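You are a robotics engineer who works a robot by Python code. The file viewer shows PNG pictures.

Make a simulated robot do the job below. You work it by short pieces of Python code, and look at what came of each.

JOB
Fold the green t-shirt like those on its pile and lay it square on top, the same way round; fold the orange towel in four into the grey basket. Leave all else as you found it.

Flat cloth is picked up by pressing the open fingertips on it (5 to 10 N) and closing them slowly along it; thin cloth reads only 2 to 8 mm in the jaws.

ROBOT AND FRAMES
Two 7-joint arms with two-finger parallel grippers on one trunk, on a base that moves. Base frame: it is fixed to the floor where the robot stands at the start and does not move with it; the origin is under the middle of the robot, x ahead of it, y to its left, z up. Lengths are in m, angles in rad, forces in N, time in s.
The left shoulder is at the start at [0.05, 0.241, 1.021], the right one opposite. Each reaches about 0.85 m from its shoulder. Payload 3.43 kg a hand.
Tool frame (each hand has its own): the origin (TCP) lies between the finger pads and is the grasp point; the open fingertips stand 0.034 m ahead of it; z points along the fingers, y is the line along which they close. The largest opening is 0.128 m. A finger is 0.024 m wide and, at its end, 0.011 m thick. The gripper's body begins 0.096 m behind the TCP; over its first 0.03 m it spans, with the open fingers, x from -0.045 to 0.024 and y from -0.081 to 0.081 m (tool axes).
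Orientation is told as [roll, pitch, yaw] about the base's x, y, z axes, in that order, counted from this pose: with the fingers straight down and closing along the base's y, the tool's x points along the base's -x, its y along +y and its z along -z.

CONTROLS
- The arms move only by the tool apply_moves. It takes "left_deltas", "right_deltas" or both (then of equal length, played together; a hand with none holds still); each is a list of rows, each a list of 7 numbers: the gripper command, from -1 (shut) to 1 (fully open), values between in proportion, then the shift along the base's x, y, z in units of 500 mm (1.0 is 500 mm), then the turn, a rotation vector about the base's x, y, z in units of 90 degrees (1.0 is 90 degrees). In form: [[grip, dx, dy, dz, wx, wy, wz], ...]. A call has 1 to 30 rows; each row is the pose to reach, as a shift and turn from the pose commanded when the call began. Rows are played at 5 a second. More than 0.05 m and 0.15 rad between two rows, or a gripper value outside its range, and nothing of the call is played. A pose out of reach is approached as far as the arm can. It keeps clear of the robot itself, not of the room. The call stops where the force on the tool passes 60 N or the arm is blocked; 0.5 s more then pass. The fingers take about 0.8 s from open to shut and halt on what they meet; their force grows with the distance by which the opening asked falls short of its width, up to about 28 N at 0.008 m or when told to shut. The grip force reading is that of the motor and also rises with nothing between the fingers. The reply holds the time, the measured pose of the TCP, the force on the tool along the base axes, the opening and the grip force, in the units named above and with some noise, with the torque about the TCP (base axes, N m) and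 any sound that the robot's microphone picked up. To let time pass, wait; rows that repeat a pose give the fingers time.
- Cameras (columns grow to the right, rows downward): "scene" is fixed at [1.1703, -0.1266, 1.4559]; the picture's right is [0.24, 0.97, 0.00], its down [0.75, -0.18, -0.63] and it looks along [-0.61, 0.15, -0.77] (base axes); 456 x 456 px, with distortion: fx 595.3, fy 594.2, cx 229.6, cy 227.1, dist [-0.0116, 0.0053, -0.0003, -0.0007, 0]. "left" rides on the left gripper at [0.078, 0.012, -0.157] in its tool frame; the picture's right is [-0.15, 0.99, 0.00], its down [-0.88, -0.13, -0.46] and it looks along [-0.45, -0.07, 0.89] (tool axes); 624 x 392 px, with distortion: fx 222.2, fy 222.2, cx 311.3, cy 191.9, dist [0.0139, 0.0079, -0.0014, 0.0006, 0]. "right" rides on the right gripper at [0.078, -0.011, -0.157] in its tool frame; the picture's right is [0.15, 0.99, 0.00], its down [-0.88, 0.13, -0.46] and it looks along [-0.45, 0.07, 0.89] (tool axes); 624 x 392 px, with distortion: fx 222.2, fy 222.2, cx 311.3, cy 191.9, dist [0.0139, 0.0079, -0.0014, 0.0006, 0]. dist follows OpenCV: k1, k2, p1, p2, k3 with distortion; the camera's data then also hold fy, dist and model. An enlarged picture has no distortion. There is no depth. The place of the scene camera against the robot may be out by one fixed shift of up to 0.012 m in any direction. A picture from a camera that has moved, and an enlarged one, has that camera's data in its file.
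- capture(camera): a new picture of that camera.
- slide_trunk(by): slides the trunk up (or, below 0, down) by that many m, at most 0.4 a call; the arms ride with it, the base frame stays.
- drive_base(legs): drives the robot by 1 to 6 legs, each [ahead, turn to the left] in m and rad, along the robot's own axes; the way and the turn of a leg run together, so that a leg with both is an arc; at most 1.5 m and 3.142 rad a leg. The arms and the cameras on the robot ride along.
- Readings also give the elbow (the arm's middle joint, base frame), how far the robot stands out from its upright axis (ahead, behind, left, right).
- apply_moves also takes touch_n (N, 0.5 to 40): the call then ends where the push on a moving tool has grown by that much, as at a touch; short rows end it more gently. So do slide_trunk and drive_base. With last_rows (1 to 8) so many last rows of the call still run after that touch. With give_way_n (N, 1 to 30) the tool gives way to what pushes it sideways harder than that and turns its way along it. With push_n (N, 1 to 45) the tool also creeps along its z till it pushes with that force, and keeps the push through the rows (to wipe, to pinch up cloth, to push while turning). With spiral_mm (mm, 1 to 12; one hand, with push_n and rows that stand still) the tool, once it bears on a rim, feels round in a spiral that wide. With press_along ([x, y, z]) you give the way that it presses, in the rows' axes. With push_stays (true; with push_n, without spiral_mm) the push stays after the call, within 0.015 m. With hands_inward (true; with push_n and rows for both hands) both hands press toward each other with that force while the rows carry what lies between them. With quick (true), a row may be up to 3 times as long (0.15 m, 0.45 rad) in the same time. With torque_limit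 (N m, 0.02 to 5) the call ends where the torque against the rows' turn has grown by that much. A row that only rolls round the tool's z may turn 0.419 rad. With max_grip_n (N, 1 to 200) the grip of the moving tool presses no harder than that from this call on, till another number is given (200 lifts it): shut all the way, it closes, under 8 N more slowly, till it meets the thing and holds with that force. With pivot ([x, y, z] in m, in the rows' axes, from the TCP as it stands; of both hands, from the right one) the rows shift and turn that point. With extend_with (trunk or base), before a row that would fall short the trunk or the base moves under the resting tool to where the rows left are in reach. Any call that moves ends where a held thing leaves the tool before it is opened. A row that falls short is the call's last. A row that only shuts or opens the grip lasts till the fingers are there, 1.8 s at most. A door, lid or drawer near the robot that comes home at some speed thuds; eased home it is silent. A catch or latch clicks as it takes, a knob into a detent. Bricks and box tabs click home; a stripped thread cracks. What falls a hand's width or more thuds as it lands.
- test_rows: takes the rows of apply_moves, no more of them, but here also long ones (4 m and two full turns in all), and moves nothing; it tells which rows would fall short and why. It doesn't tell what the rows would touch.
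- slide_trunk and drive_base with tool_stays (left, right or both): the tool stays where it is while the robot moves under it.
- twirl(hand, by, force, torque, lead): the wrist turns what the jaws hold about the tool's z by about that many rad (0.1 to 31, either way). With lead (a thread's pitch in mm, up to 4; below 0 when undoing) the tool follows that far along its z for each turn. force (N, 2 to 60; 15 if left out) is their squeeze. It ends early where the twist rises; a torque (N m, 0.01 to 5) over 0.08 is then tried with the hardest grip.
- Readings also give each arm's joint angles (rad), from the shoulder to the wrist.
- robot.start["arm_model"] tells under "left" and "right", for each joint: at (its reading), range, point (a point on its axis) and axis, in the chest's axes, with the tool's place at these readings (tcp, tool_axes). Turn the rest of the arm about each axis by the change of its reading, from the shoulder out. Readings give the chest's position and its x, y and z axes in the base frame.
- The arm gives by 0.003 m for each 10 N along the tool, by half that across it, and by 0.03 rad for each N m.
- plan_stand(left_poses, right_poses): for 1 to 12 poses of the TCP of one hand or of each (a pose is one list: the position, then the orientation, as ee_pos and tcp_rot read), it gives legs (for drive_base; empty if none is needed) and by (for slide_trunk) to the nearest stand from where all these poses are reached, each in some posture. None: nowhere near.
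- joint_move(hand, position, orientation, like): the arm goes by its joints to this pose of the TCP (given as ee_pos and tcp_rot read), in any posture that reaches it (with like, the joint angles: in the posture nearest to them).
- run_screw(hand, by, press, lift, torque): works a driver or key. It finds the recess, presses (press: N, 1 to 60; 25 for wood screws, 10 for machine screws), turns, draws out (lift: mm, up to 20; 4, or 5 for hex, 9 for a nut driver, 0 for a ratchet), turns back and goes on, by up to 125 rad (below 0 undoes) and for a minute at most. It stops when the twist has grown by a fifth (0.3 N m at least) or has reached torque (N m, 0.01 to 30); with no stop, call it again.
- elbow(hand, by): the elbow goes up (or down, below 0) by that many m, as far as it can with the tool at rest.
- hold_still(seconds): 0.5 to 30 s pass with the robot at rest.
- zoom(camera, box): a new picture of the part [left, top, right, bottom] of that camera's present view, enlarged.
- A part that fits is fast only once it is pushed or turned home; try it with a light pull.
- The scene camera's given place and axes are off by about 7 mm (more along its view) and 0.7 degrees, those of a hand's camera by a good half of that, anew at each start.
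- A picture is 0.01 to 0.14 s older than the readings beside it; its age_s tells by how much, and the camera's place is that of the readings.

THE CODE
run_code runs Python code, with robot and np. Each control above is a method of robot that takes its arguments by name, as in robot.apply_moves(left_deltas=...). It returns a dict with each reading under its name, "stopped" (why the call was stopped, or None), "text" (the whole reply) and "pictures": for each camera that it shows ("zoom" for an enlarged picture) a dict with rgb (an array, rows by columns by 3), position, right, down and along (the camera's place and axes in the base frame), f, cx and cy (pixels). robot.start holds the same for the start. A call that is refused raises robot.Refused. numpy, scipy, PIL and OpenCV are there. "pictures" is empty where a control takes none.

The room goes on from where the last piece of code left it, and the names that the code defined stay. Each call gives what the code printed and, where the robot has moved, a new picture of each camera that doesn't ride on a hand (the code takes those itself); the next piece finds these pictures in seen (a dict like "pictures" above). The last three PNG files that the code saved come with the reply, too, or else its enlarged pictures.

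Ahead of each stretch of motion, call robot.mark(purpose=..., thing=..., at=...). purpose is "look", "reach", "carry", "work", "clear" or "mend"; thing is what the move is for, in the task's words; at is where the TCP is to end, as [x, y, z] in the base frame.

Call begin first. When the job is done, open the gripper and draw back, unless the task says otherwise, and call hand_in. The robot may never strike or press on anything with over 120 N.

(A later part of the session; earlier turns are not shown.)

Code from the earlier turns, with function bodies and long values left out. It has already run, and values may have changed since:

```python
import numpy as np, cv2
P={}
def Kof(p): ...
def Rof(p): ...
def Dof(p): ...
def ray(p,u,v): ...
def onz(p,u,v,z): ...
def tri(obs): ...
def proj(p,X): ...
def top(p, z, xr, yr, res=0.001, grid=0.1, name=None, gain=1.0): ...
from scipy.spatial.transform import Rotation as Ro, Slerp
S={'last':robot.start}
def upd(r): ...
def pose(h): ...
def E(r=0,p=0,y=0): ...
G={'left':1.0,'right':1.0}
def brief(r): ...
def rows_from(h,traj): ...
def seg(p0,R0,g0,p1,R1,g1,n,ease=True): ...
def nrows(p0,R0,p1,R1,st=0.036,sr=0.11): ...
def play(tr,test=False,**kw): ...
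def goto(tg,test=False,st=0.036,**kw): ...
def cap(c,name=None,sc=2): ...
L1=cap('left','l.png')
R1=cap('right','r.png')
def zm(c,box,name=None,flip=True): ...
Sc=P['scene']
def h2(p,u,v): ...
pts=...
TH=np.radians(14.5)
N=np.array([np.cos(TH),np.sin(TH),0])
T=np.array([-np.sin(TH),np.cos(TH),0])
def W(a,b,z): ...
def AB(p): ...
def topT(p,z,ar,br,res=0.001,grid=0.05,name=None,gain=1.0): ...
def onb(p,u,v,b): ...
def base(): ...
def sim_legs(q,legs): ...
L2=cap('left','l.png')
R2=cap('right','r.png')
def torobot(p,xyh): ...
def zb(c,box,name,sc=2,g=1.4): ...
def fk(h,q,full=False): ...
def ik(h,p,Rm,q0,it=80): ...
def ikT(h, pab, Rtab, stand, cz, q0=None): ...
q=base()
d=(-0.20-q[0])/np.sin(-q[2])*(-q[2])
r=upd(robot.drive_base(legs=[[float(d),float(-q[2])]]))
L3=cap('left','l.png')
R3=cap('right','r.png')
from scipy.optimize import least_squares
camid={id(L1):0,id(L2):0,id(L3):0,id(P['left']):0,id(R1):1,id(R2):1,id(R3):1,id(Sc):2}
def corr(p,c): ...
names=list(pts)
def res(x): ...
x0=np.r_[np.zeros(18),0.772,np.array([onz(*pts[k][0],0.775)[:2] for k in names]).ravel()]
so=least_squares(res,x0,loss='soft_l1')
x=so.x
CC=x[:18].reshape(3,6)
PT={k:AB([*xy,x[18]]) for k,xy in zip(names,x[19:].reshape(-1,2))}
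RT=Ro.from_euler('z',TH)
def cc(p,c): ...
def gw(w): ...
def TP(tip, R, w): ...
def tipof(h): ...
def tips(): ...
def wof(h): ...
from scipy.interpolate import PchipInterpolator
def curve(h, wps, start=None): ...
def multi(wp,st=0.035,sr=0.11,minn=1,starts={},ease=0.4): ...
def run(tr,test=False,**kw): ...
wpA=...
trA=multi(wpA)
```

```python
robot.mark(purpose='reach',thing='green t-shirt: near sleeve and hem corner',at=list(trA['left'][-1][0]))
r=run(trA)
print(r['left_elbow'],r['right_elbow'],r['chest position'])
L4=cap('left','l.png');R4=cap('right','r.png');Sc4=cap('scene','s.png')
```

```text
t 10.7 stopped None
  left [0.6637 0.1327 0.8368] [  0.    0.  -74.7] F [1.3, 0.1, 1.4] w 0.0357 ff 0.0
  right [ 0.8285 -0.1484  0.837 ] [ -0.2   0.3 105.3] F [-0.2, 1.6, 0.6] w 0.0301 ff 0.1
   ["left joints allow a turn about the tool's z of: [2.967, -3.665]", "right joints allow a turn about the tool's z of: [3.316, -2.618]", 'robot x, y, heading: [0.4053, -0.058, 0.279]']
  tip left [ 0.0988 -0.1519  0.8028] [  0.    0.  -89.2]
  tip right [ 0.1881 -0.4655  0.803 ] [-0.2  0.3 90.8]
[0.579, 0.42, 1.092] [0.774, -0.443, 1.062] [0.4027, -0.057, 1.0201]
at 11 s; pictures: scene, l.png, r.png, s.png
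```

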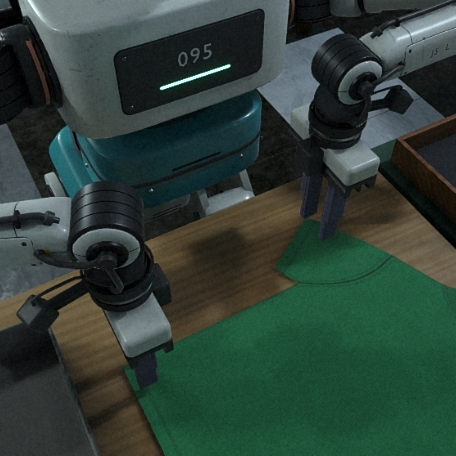

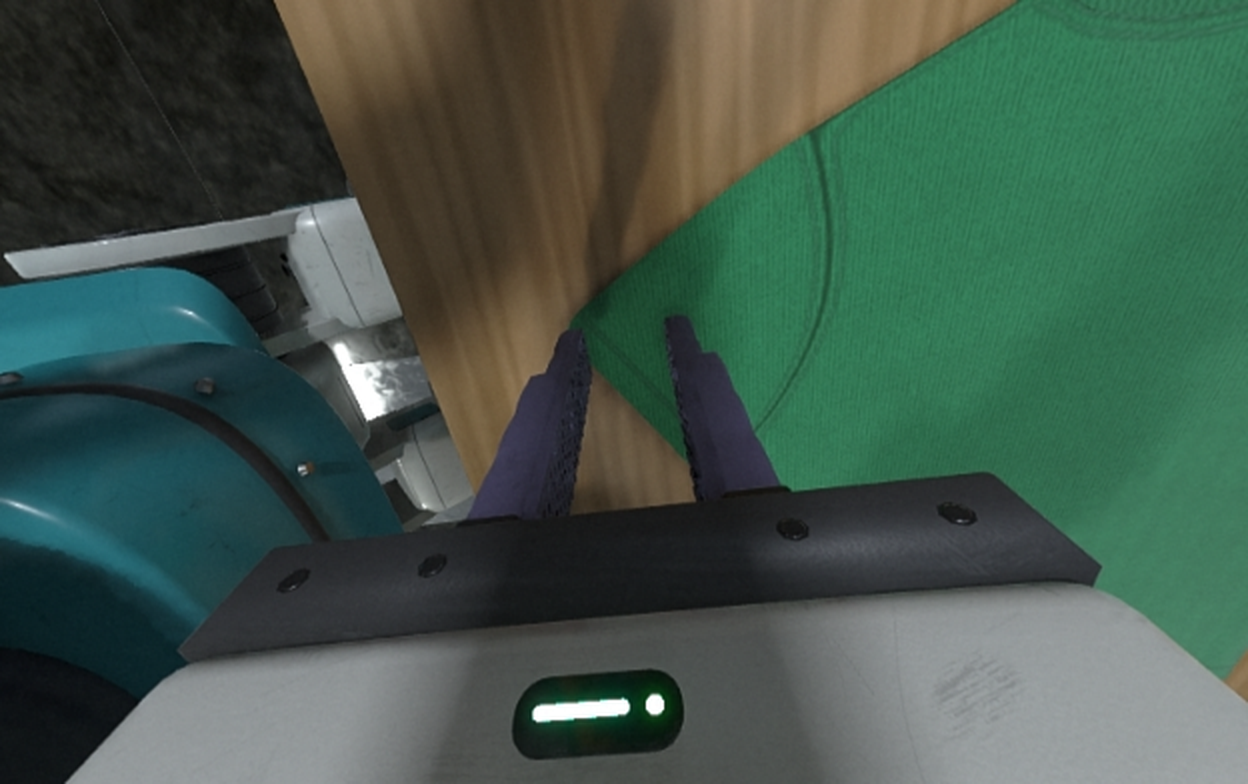

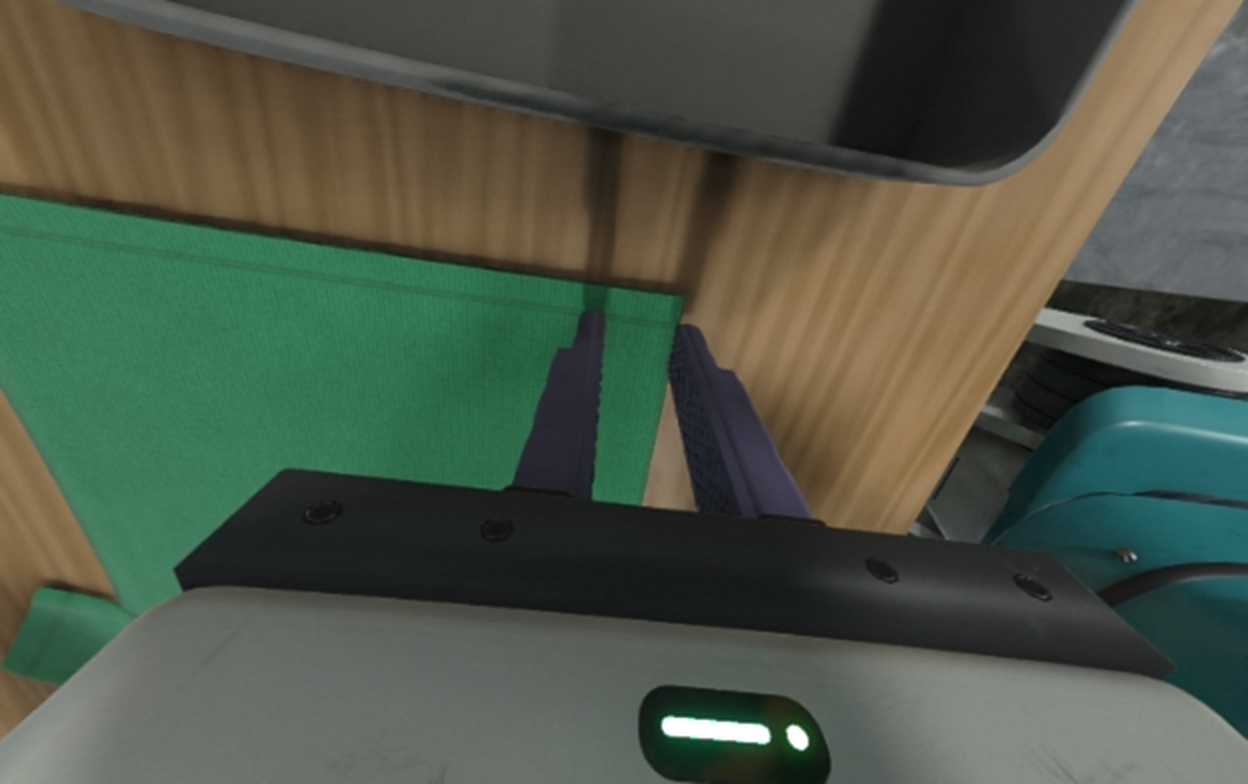

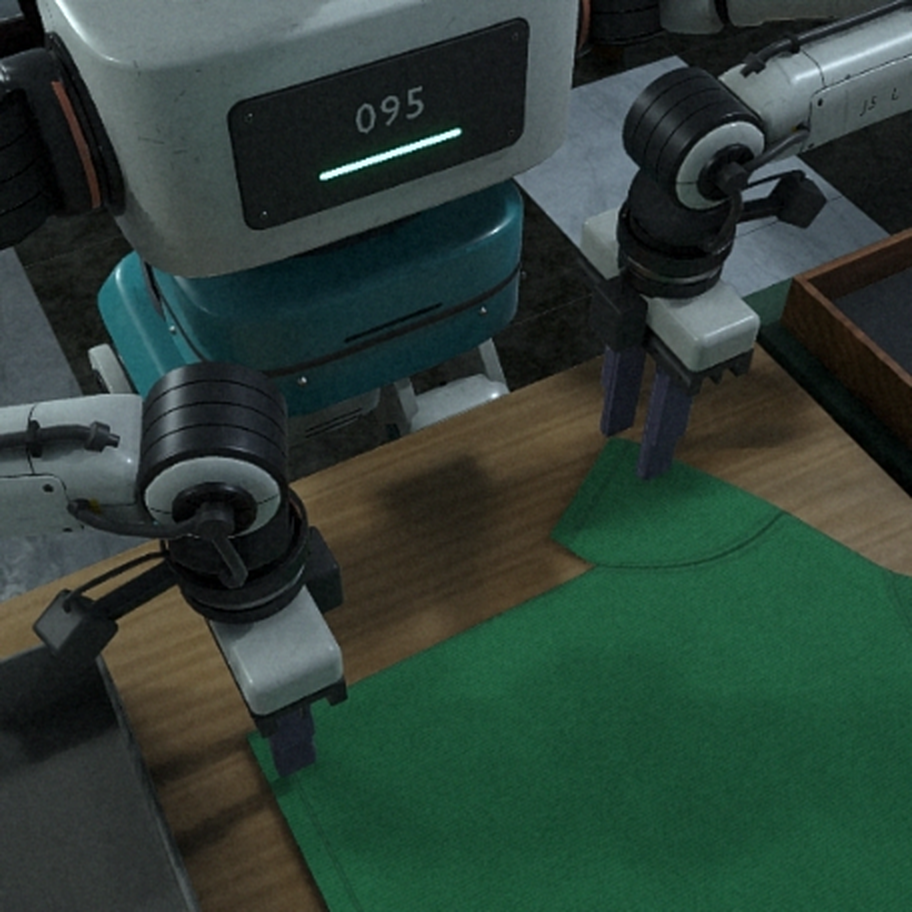

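```python
def ab(p,c,u,v,z,d2=True):
    q=cc(p,c); 
    if d2: u,v=(u+0.5)/2-0.5,(v+0.5)/2-0.5
    return np.round(AB(onz(q,u,v,z)),4)
for z in [0.778,0.783]:
    print(z,ab(L4,'left',571,320,z),ab(R4,'right',684,296,z),ab(L4,'left',812,130,z),ab(L4,'left',1020,0,z),ab(R4,'right',0,193,z))
print('fingers',ab(L4,'left',582,331,0.8028),ab(L4,'left',667,318,0.8028),ab(R4,'right',604,312,0.803),ab(R4,'right',677,325,0.803))
print(AB(tri([h2(cc(L4,'left'),571,320)]+[(cc(p,c),u,v) for (p,u,v),c in zip(pts['slvTipN'],['left','right','scene'])])[0]))
print(AB(tri([h2(cc(R4,'right'),684,296)]+[(cc(p,c),u,v) for (p,u,v),c in zip(pts['hemN'],['left','right','scene','left'])])[0]))
```

```text
0.778 [ 0.0721 -0.1439  0.778 ] [ 0.1644 -0.4844  0.778 ] [ 0.188  -0.0749  0.778 ] [ 0.2592 -0.0446  0.778 ] [ 0.4642 -0.4784  0.778 ]
0.783 [ 0.073  -0.1423  0.783 ] [ 0.1653 -0.4857  0.783 ] [ 0.1862 -0.0748  0.783 ] [ 0.2558 -0.0453  0.783 ] [ 0.4581 -0.4799  0.783 ]
fingers [ 0.0805 -0.1416  0.8028] [ 0.1197 -0.1404  0.8028] [ 0.2025 -0.4782  0.803 ] [ 0.1691 -0.4774  0.803 ]
[ 0.06810023 -0.14500688  0.78305828]
[ 0.16683188 -0.48280576  0.78270813]
at 11 s; pictures: none, as the robot has not moved
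```

```python
def relrows(lst):
    # list of (w, da, db, dz) in table axes
    return [[gw(w)]+list(map(float,(N*da+T*db+np.array([0,0,dz]))/0.5))+[0.,0.,0.] for w,da,db,dz in lst]
def rel(d,**kw):
    r=upd(robot.apply_moves(**{h+'_deltas':relrows(l) for h,l in d.items()},**kw))
    for h,l in d.items(): G[h]=gw(l[-1][0])
    brief(r);tips();return r
robot.mark(purpose='reach',thing='green t-shirt: near sleeve and hem corner',at=list(W(0.101,-0.152,0.816)))
r=rel({'left':[(0.036,0.001,0,-0.005)]+[(0.036,0.002,0,-0.010)]*4,'right':[(0.030,0.0015,0,-0.005)]+[(0.030,0.003,0,-0.010)]*4},push_n=7)
```

```text
t 12.1 stopped None
  left [0.6659 0.1334 0.8245] [  0.    0.  -74.6] F [0.9, 0.4, 0.9] w 0.0357 ff 0.0
  right [ 0.8316 -0.1483  0.8168] [ -0.2   0.2 105.2] F [0.1, 0.4, 2.7] w 0.0301 ff 0.1
   ["left joints allow a turn about the tool's z of: [2.967, -2.967]", "right joints allow a turn about the tool's z of: [3.316, -2.618]", 'robot x, y, heading: [0.4053, -0.058, 0.279]']
  tip left [ 0.1011 -0.1518  0.7905] [  0.    0.  -89.1]
  tip right [ 0.1912 -0.4661  0.7828] [-0.2  0.2 90.7]
at 12 s; pictures: scene
```

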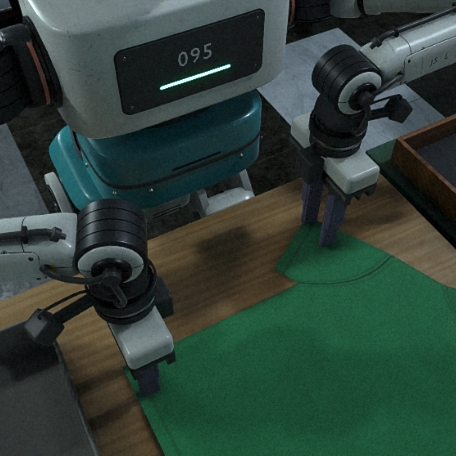

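```python
r=rel({'left':[(0.036,0,0,-0.004)]+[(0.036,0,0,-0.007)]*4,'right':[(0.030,0,0,0)]*5},push_n=8)
print(r['text'])
```

```text
t 13.5 stopped None
  left [0.6655 0.1333 0.8165] [  0.   -0.1 -74.5] F [1.4, 2.3, 6.3] w 0.0356 ff 0.0
  right [ 0.8316 -0.1483  0.8162] [ -0.4   0.3 105.2] F [-0.8, -0.9, 10.4] w 0.03 ff 0.0
   ["left joints allow a turn about the tool's z of: [2.967, -2.967]", "right joints allow a turn about the tool's z of: [3.316, -2.618]", 'robot x, y, heading: [0.4053, -0.058, 0.279]']
  tip left [ 0.1007 -0.1518  0.7825] [  0.   -0.1 -89. ]
  tip right [ 0.1913 -0.4661  0.7822] [-0.4  0.3 90.7]
t: 13.5
left_ee_pos: [0.6655, 0.1333, 0.8165]
left_tcp_rot: [0.0, -0.002, -1.3]
left_ft_force: [1.4, 2.3, 6.3]
left_mean force: [1.3, 2.19, 5.88]
left_ft_torque: [-0.19, 0.13, -0.05]
left_grip_width: 0.0356
left_finger_force: 0.0
left_joint angles: [1.813, 0.644, -1.688, 2.293, 1.737, -1.466, 0.052]
left_elbow: [0.583, 0.421, 1.08]
right_ee_pos: [0.8316, -0.1483, 0.8162]
right_tcp_rot: [-0.007, 0.005, 1.836]
right_ft_force: [-0.8, -0.9, 10.4]
right_mean force: [-0.31, -0.49, 7.67]
right_ft_torque: [-0.19, -0.19, 0.27]
right_grip_width: 0.03
right_finger_force: 0.0
right_joint angles: [1.737, 0.908, -1.655, 2.093, 1.676, -1.562, -0.38]
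right_elbow: [0.776, -0.443, 1.053]
left joints allow a turn about the tool's z of: [2.967, -2.967]
right joints allow a turn about the tool's z of: [3.316, -2.618]
trunk travel left (down, up): [-0.191, 0.21]
robot x, y, heading: [0.4053, -0.058, 0.279]
stands out: [0.45, 0.28, 0.47, 0.53]
chest position: [0.4022, -0.0571, 1.0201]
chest axes: [[0.9623, 0.2719, 0.0009], [-0.2719, 0.9623, -0.0002], [-0.0009, -0.0001, 1.0]]
at 14 s; pictures: scene
```

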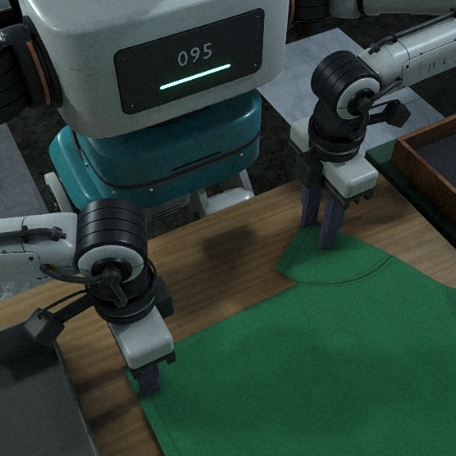

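```python
def closing(w0,dirab,n=6,k=1.0):
    d=np.array(dirab,float);d/=np.linalg.norm(d);o=[]
    for i in range(1,n+1):
        w=w0*(1-i/n); s=k*(w0-max(w,0.004))/2; o.append((w,d[0]*s,d[1]*s,0))
    return o+[o[-1]]
robot.mark(purpose='work',thing='green t-shirt: pinch the near sleeve and hem corner',at=list(W(0.117,-0.152,0.816)))
r=rel({'left':closing(0.036,(1,0)),'right':closing(0.030,(1,0))},push_n=7)
zb('left',[260,110,380,230],'l.png');zb('right',[260,110,380,230],'r.png');
```

```text
t 15.1 stopped None
  left [0.6805 0.1366 0.8165] [  0.2  -0.1 -74.7] F [-2.3, 0.2, 7.5] w 0.0036 ff 28.1
  right [ 0.843  -0.145   0.8165] [ 0.000e+00 -1.000e-01  1.056e+02] F [-2.7, 0.7, 5.6] w 0.0056 ff 2.3
   ["left joints allow a turn about the tool's z of: [2.967, -2.967]", "right joints allow a turn about the tool's z of: [3.316, -2.443]", 'robot x, y, heading: [0.4053, -0.058, 0.279]']
  tip left [ 0.1162 -0.1524  0.7825] [  0.2  -0.1 -89.2]
  tip right [ 0.2029 -0.4656  0.7825] [ 0.  -0.1 91.1]
at 15 s; pictures: scene, l.png, r.png
```

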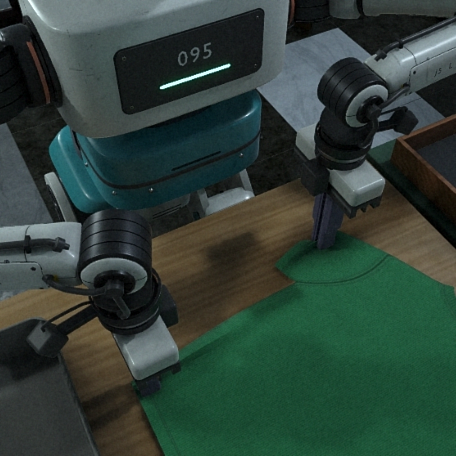

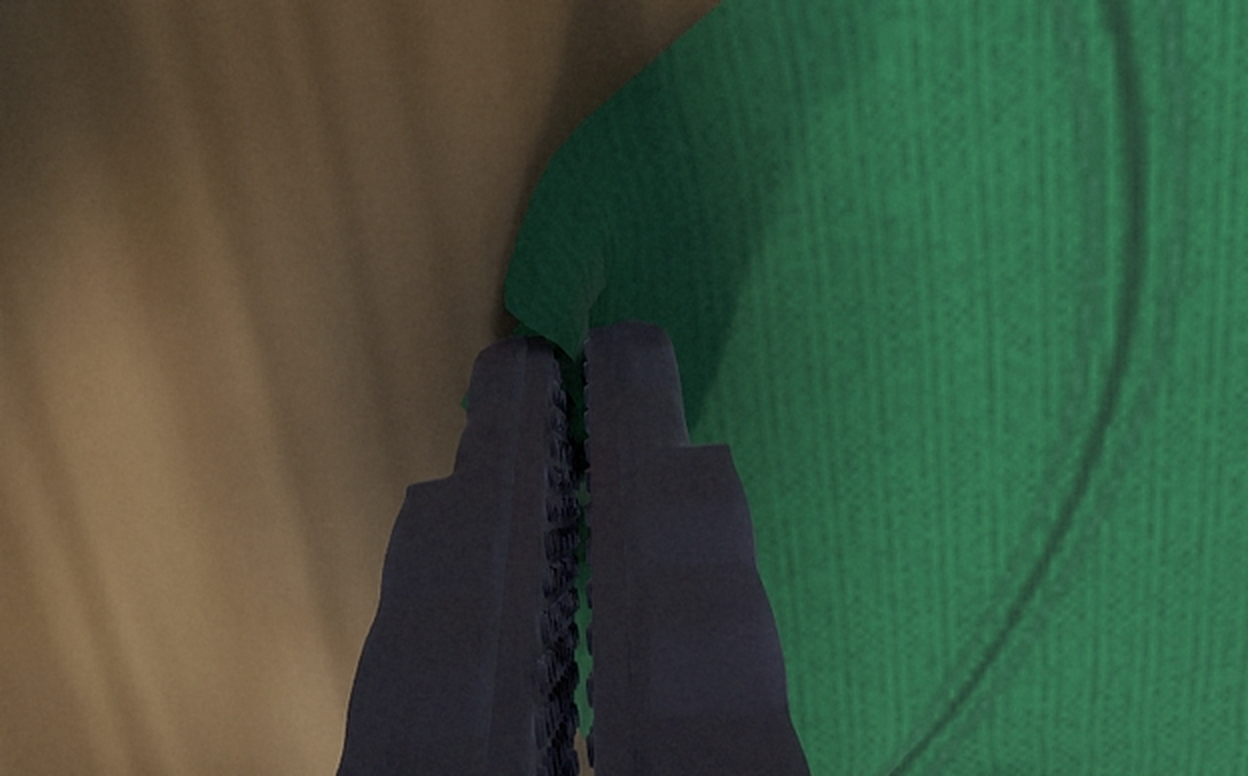

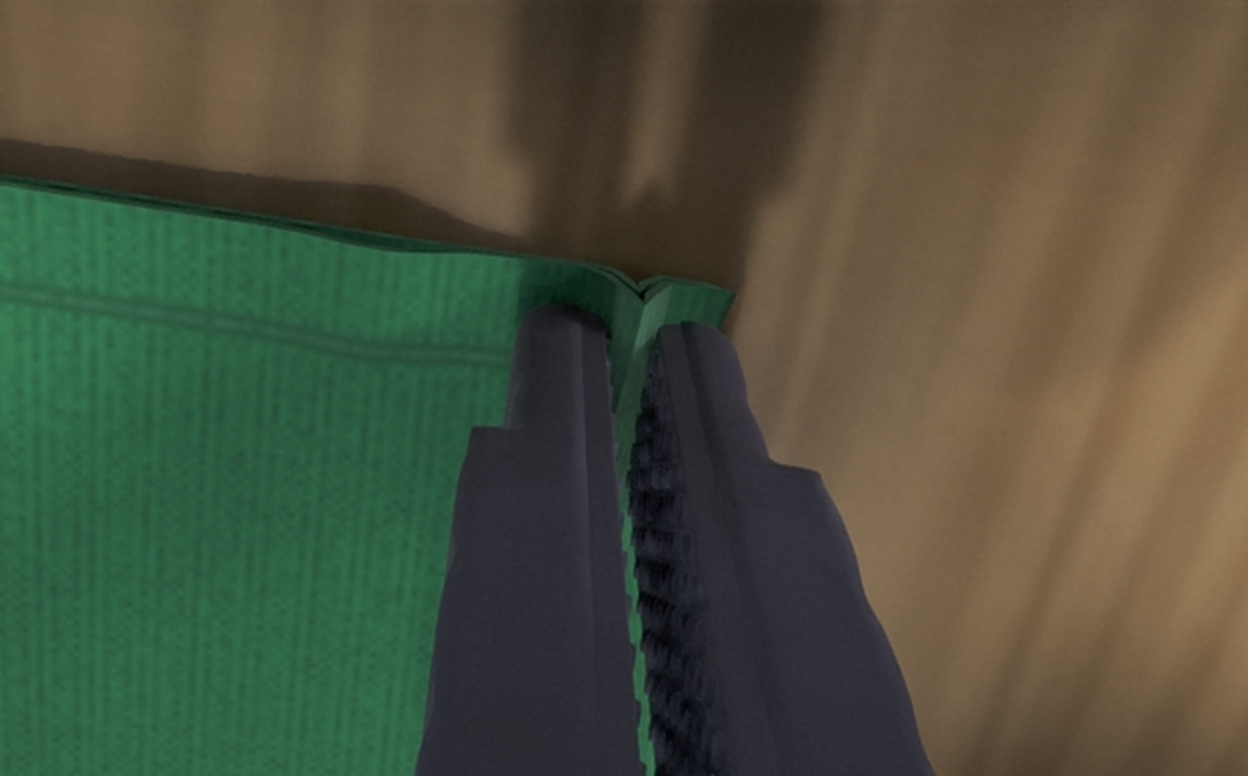

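```python
r=upd(robot.capture(camera='scene'));print(r.get('right_finger_force'),r.get('right_grip_width'))
def arc(h,end,hgt,n,R1=None,w=0.0,ease=0.5):
    t0,R0=tipof(h);end=np.array(end,float);R1=R0 if R1 is None else R1
    sl=Slerp([0,1],Ro.concatenate([R0,R1]));o=[]
    for i in range(1,n+1):
        s=i/n;s=(1-ease)*s+ease*(3*s*s-2*s**3);th=np.pi*s;u=(1-np.cos(th))/2
        p=t0+(end-t0)*u;p[2]+=hgt*np.sin(th);o.append(TP(p,sl(min(1,s)),w))
    return o
tr={'left':arc('left',(0.355,-0.148,0.792),0.100,16),'right':arc('right',(0.281,-0.464,0.791),0.032,16)}
run(tr,True)
robot.mark(purpose='work',thing='green t-shirt: fold the near side in',at=list(tr['left'][-1][0]))
r=run(tr)
L5=cap('left','l.png');R5=cap('right','r.png');Sc5=cap('scene','s.png')
```

```text
None None
every row is in reach
t 18.7 stopped None
  left [0.911  0.2008 0.8235] [  0.2   0.  -74.7] F [-1.0, 0.9, 1.2] w 0.0036 ff 27.6
  right [ 0.9199 -0.1238  0.8234] [ -0.3   0.  105.5] F [0.2, -0.2, 1.9] w 0.0057 ff 2.9
   ["left joints allow a turn about the tool's z of: [2.269, -4.014]", "right joints allow a turn about the tool's z of: [3.665, -2.269]", 'robot x, y, heading: [0.4053, -0.058, 0.279]']
  tip left [ 0.3554 -0.1479  0.7895] [  0.2   0.  -89.2]
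  tip right [ 0.2828 -0.4644  0.7894] [-0.3  0.  91. ]
at 19 s; pictures: scene, l.png, r.png, s.png
```

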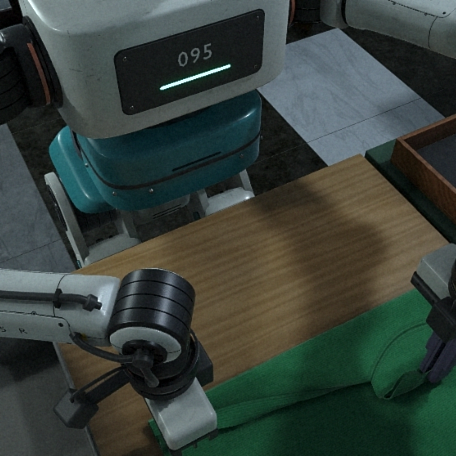

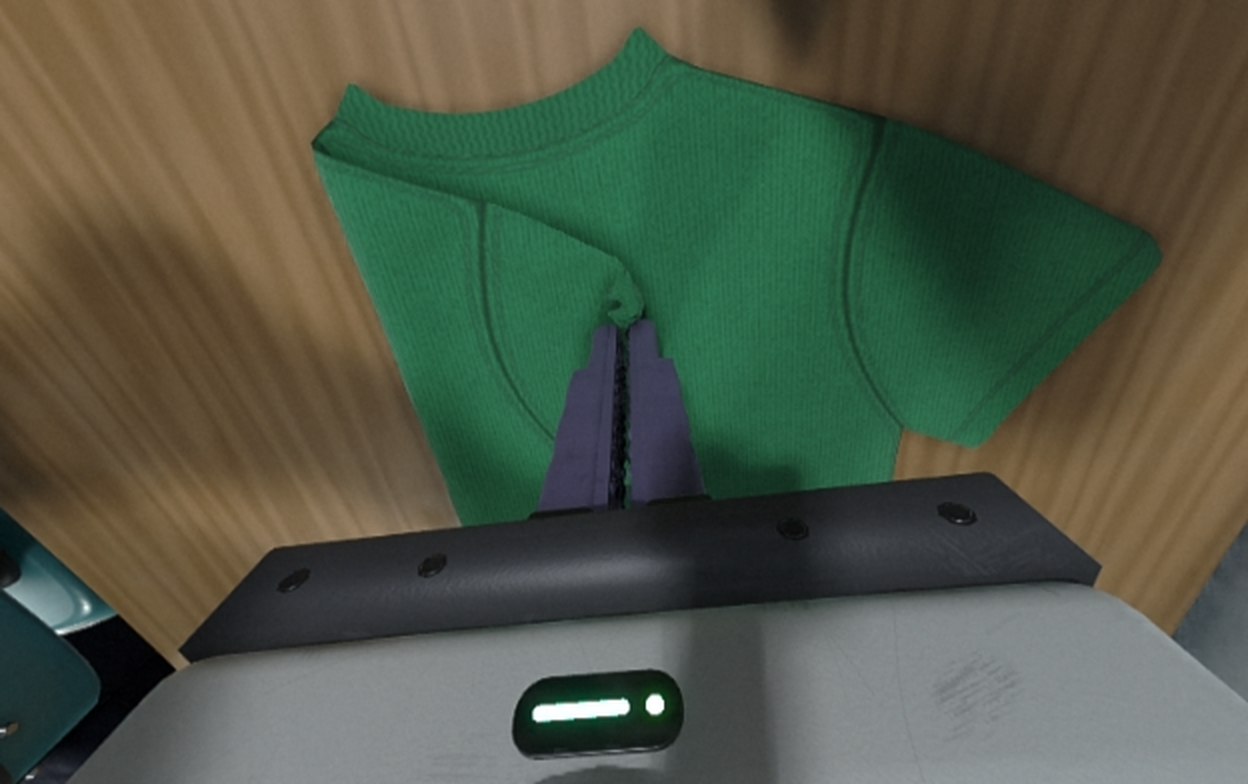

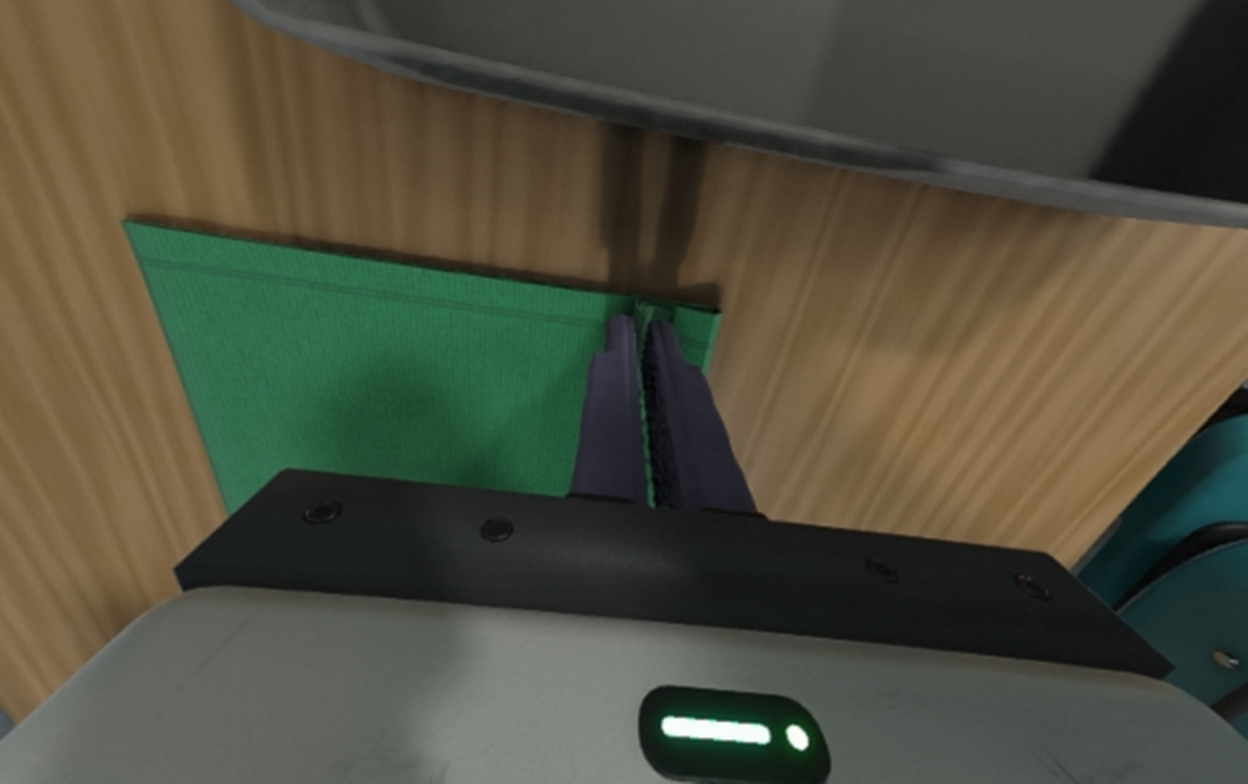

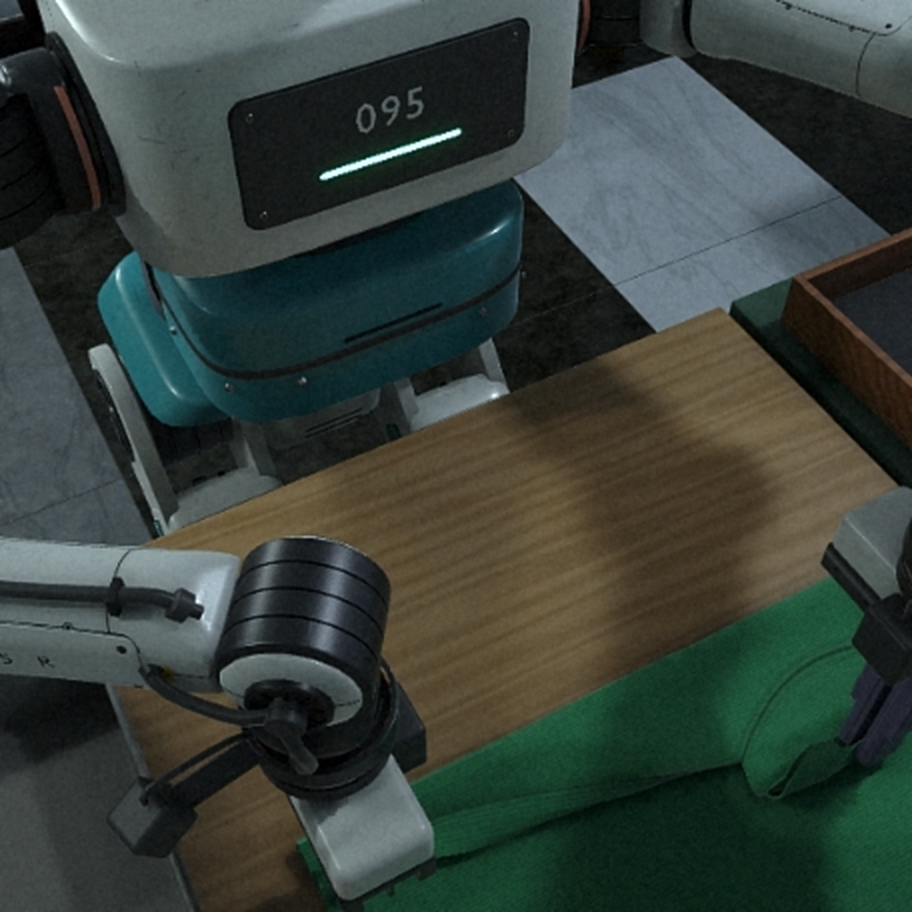

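```python
print(ab(L5,'left',313,147,0.787),ab(L5,'left',459,525,0.786),ab(R5,'right',721,313,0.786))
print('scene',ab(Sc5,'scene',828,579,0.786),ab(Sc5,'scene',620,676,0.786),ab(Sc5,'scene',410,781,0.786),ab(Sc5,'scene',297,841,0.786))
print('neck',ab(L5,'left',349,84,0.783),ab(L5,'left',639,26,0.783),'far sleeve',ab(L5,'left',1162,252,0.783),ab(L5,'left',980,448,0.783),ab(L5,'left',902,429,0.783),ab(L5,'left',884,118,0.783),'hemF',ab(R5,'right',122,221,0.783))
topT(cc(L5,'left'),0.784,(0.15,0.65),(-0.3,0.05),0.0005,name='a.png',gain=1.3)
topT(cc(Sc5,'scene'),0.784,(0.15,0.5),(-0.55,0.0),0.0005,name='b.png',gain=1.8);
```

```text
[ 0.2472 -0.0524  0.787 ] [ 0.2432 -0.2505  0.786 ] [ 0.2448 -0.4844  0.786 ]
scene [ 0.2434 -0.0878  0.786 ] [ 0.2404 -0.2549  0.786 ] [ 0.2419 -0.4061  0.786 ] [ 0.2447 -0.4809  0.786 ]
neck [ 0.2673 -0.0343  0.783 ] [ 0.3758 -0.031   0.783 ] far sleeve [ 0.5843 -0.1381  0.783 ] [ 0.5358 -0.2333  0.783 ] [ 0.4937 -0.2159  0.783 ] [ 0.4647 -0.071   0.783 ] hemF [ 0.4972 -0.4795  0.783 ]
at 19 s; pictures: a.png, b.png
```

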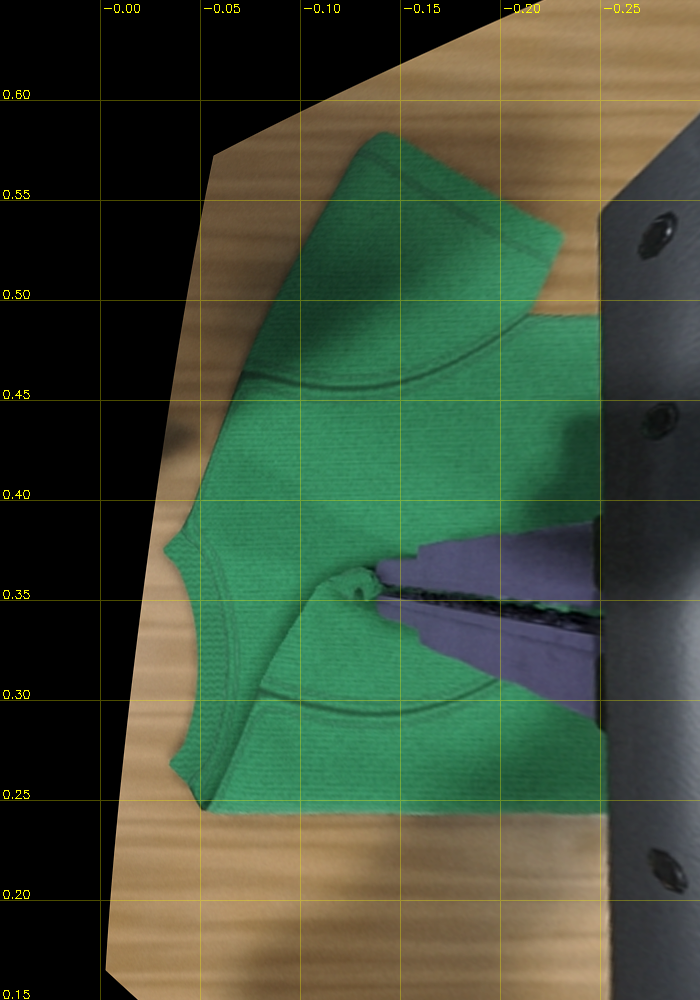

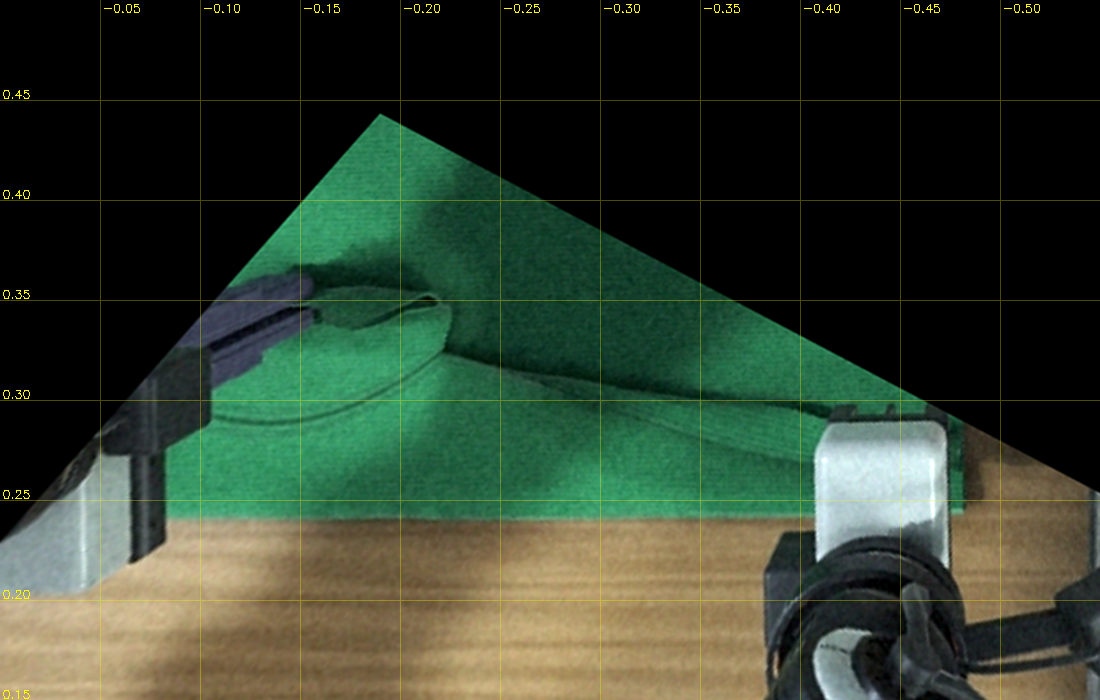

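```python
def ctr(Pt,R,xo=0.011): return np.array(Pt,float)+R.apply([xo,0,0])
RLf=E(0,-32,-40);RRf=E(0,-22,65)
cL=ctr((0.539,-0.139,0.7825),RLf);cR=ctr((0.4735,-0.461,0.7825),RRf);print(cL,cR)
tL,RL=tipof('left');tR,RR=tipof('right')
pre={h:[TP(t+[d,0,z],R,w) for d,z,w in [(0.000,0.001,0.016),(0.008,0.002,0.028),(0.014,0.003,0.034),(0.024,0.005,0.034),(0.038,0.010,0.034)]] for h,t,R in [('left',tL,RL),('right',tR,RR)]}
st={h:(t+[0.038,0,0.010],R,0.034) for h,t,R in [('left',tL,RL),('right',tR,RR)]}
wp={'left':[((0.44,-0.15,0.845),E(0,-12,-70),0.034),(cL+[-0.01,0,0.045],RLf,0.034),(cL+[0,0,0.012],RLf,0.034)],
    'right':[((0.37,-0.46,0.84),E(0,-8,82),0.032),(cR+[-0.01,0,0.04],RRf,0.032),(cR+[0,0,0.012],RRf,0.032)]}
t2=multi(wp,starts=st,ease=0.2);tr={h:pre[h]+t2[h] for h in pre};print(len(tr['left']))
run(tr,True)
for h,c,R in [('left',cL,RLf),('right',cR,RRf)]: print(ikT(h,c-R.apply([0,0,-0.034]),R,base(),1.02,S['last'][h+'_joint angles']))
```

```text
[ 0.54614607 -0.14499626  0.78832911] [ 0.47781029 -0.45175655  0.78662067]
16
every row is in reach
(array([ 1.55765946,  0.24413094, -1.54235593,  0.63054915,  1.74650305,
       -1.05162403, -0.39152632]), np.float64(2.2458768907739543e-05), array([0.14872532, 0.03400655, 1.01659345]))
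(array([ 1.57182614,  0.46579495, -1.49600722,  0.7846616 ,  1.79425681,
       -1.35590029, -0.81345958]), np.float64(6.489486212548728e-05), array([ 0.14609874, -0.62550031,  1.02181346]))
at 19 s; pictures: scene
```

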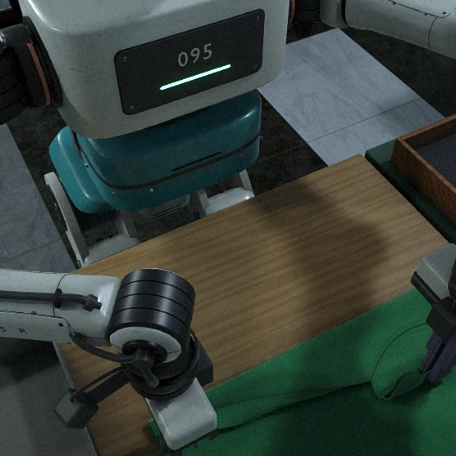

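```python
robot.mark(purpose='reach',thing='green t-shirt: let go of the near side, on to the far sleeve and hem corner',at=list(tr['left'][-1][0]))
r=run(tr)
L6=cap('left','l.png');R6=cap('right','r.png');Sc6=cap('scene','s.png')
```

```text
t 22.5 stopped None
  left [1.0788 0.2588 0.8292] [ -0.4 -31.9 -25.4] F [-0.5, 0.3, -0.4] w 0.0337 ff 0.0
  right [ 1.1021 -0.0755  0.8285] [  0.2 -21.9  79.5] F [-1.0, 1.6, -0.9] w 0.0337 ff 0.0
   ["left joints allow a turn about the tool's z of: [2.618, -3.491]", "right joints allow a turn about the tool's z of: [3.84, -2.094]", 'robot x, y, heading: [0.4053, -0.058, 0.279]']
  tip left [ 0.5459 -0.1454  0.8003] [ -0.4 -31.9 -39.9]
  tip right [ 0.4764 -0.4517  0.797 ] [  0.2 -21.9  65. ]
at 22 s; pictures: scene, l.png, r.png, s.png
```

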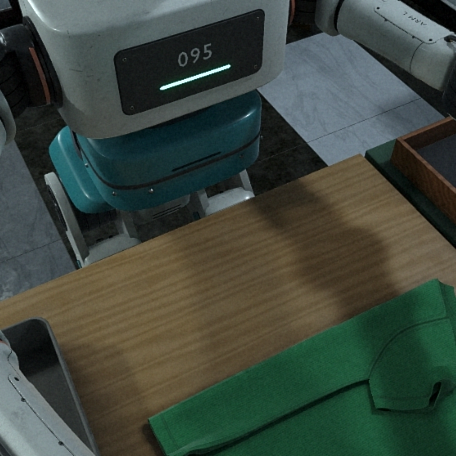

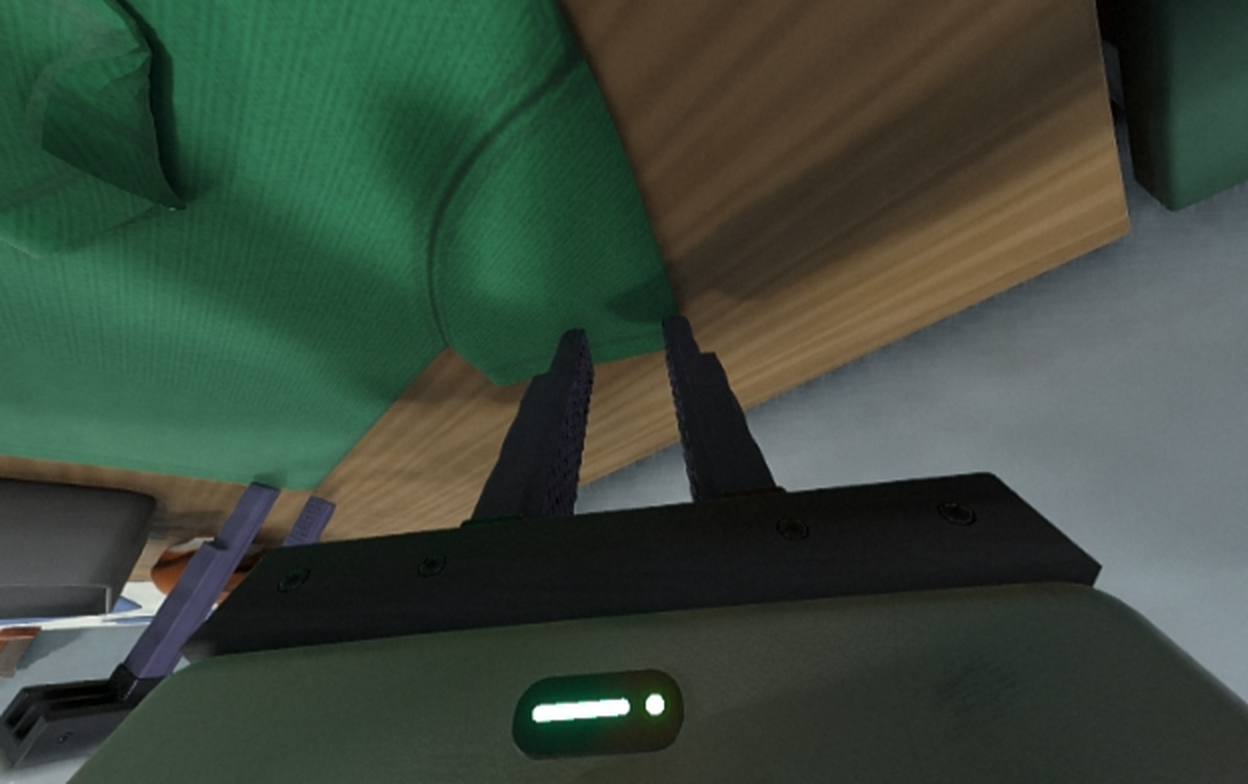

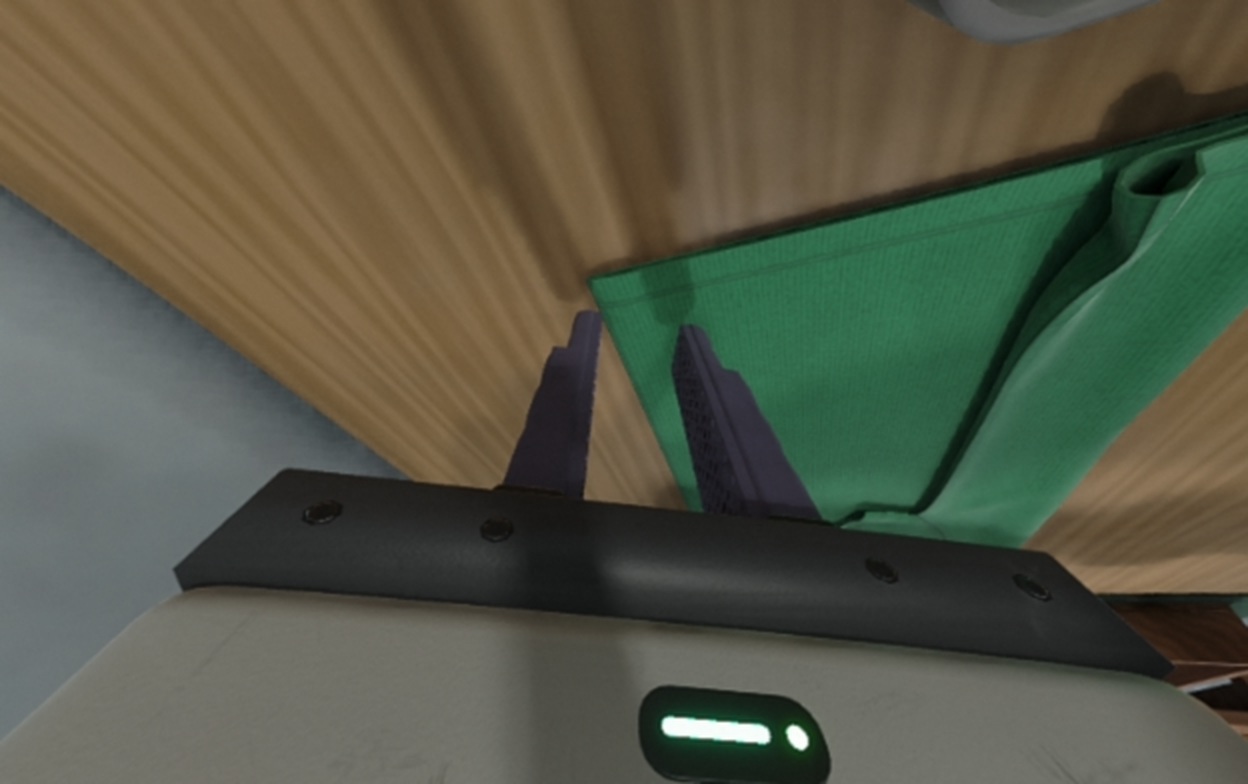

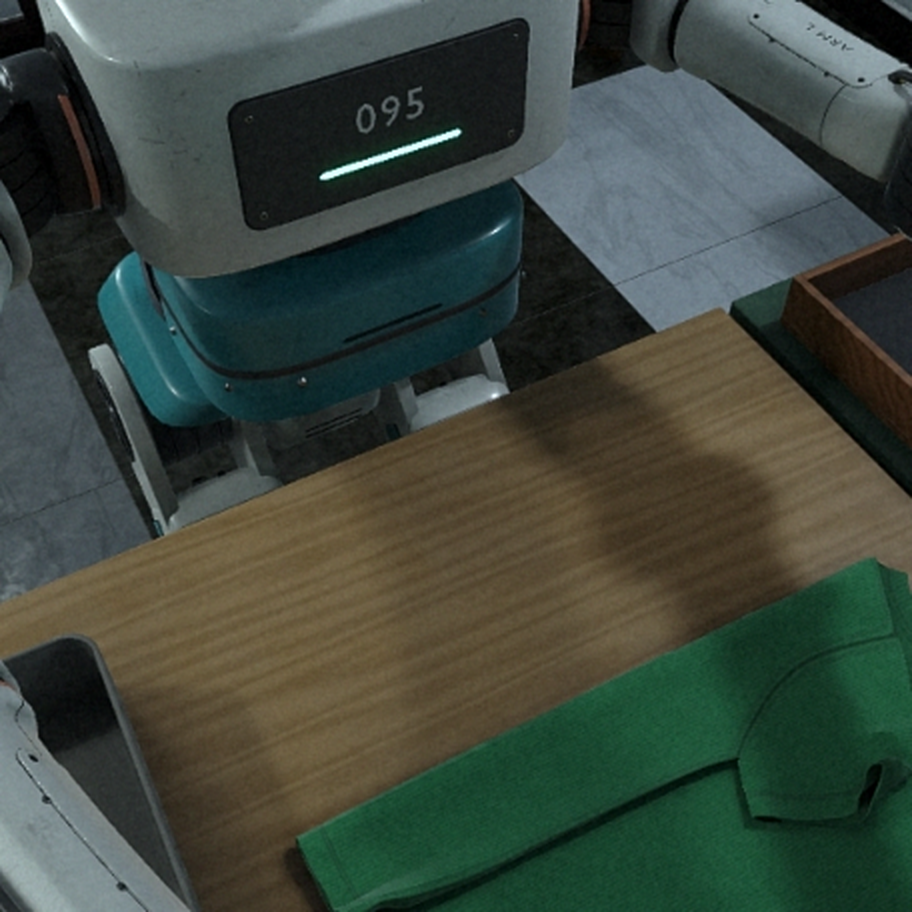

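```python
zb('right',[480,40,624,170],'r.png',g=1.2);zb('scene',[340,320,456,436],'s.png',g=1.8);zb('left',[0,0,150,140],'l.png',g=1.8)
print(ab(R6,'right',587,278,0.783),ab(L6,'left',679,312,0.783),ab(L6,'left',584,58,0.783),ab(L6,'left',500,386,0.783),ab(L6,'left',660,352,0.783))
for h in ['left','right']:
    t,R=tipof(h);print(h,[np.round(t+R.apply([-0.011,s*0.018,0]),4) for s in (1,-1)])
```

```text
[ 0.488  -0.4822  0.783 ] [ 0.5646 -0.1248  0.783 ] [ 0.4639 -0.0713  0.783 ] [ 0.5312 -0.2363  0.783 ] [ 0.5817 -0.1536  0.783 ]
left [array([ 0.5503, -0.1257,  0.7944]), array([ 0.5272, -0.1532,  0.7946])]
right [array([ 0.4557, -0.4533,  0.7929]), array([ 0.4884, -0.4685,  0.7928])]
at 22 s; pictures: r.png, s.png, l.png
```

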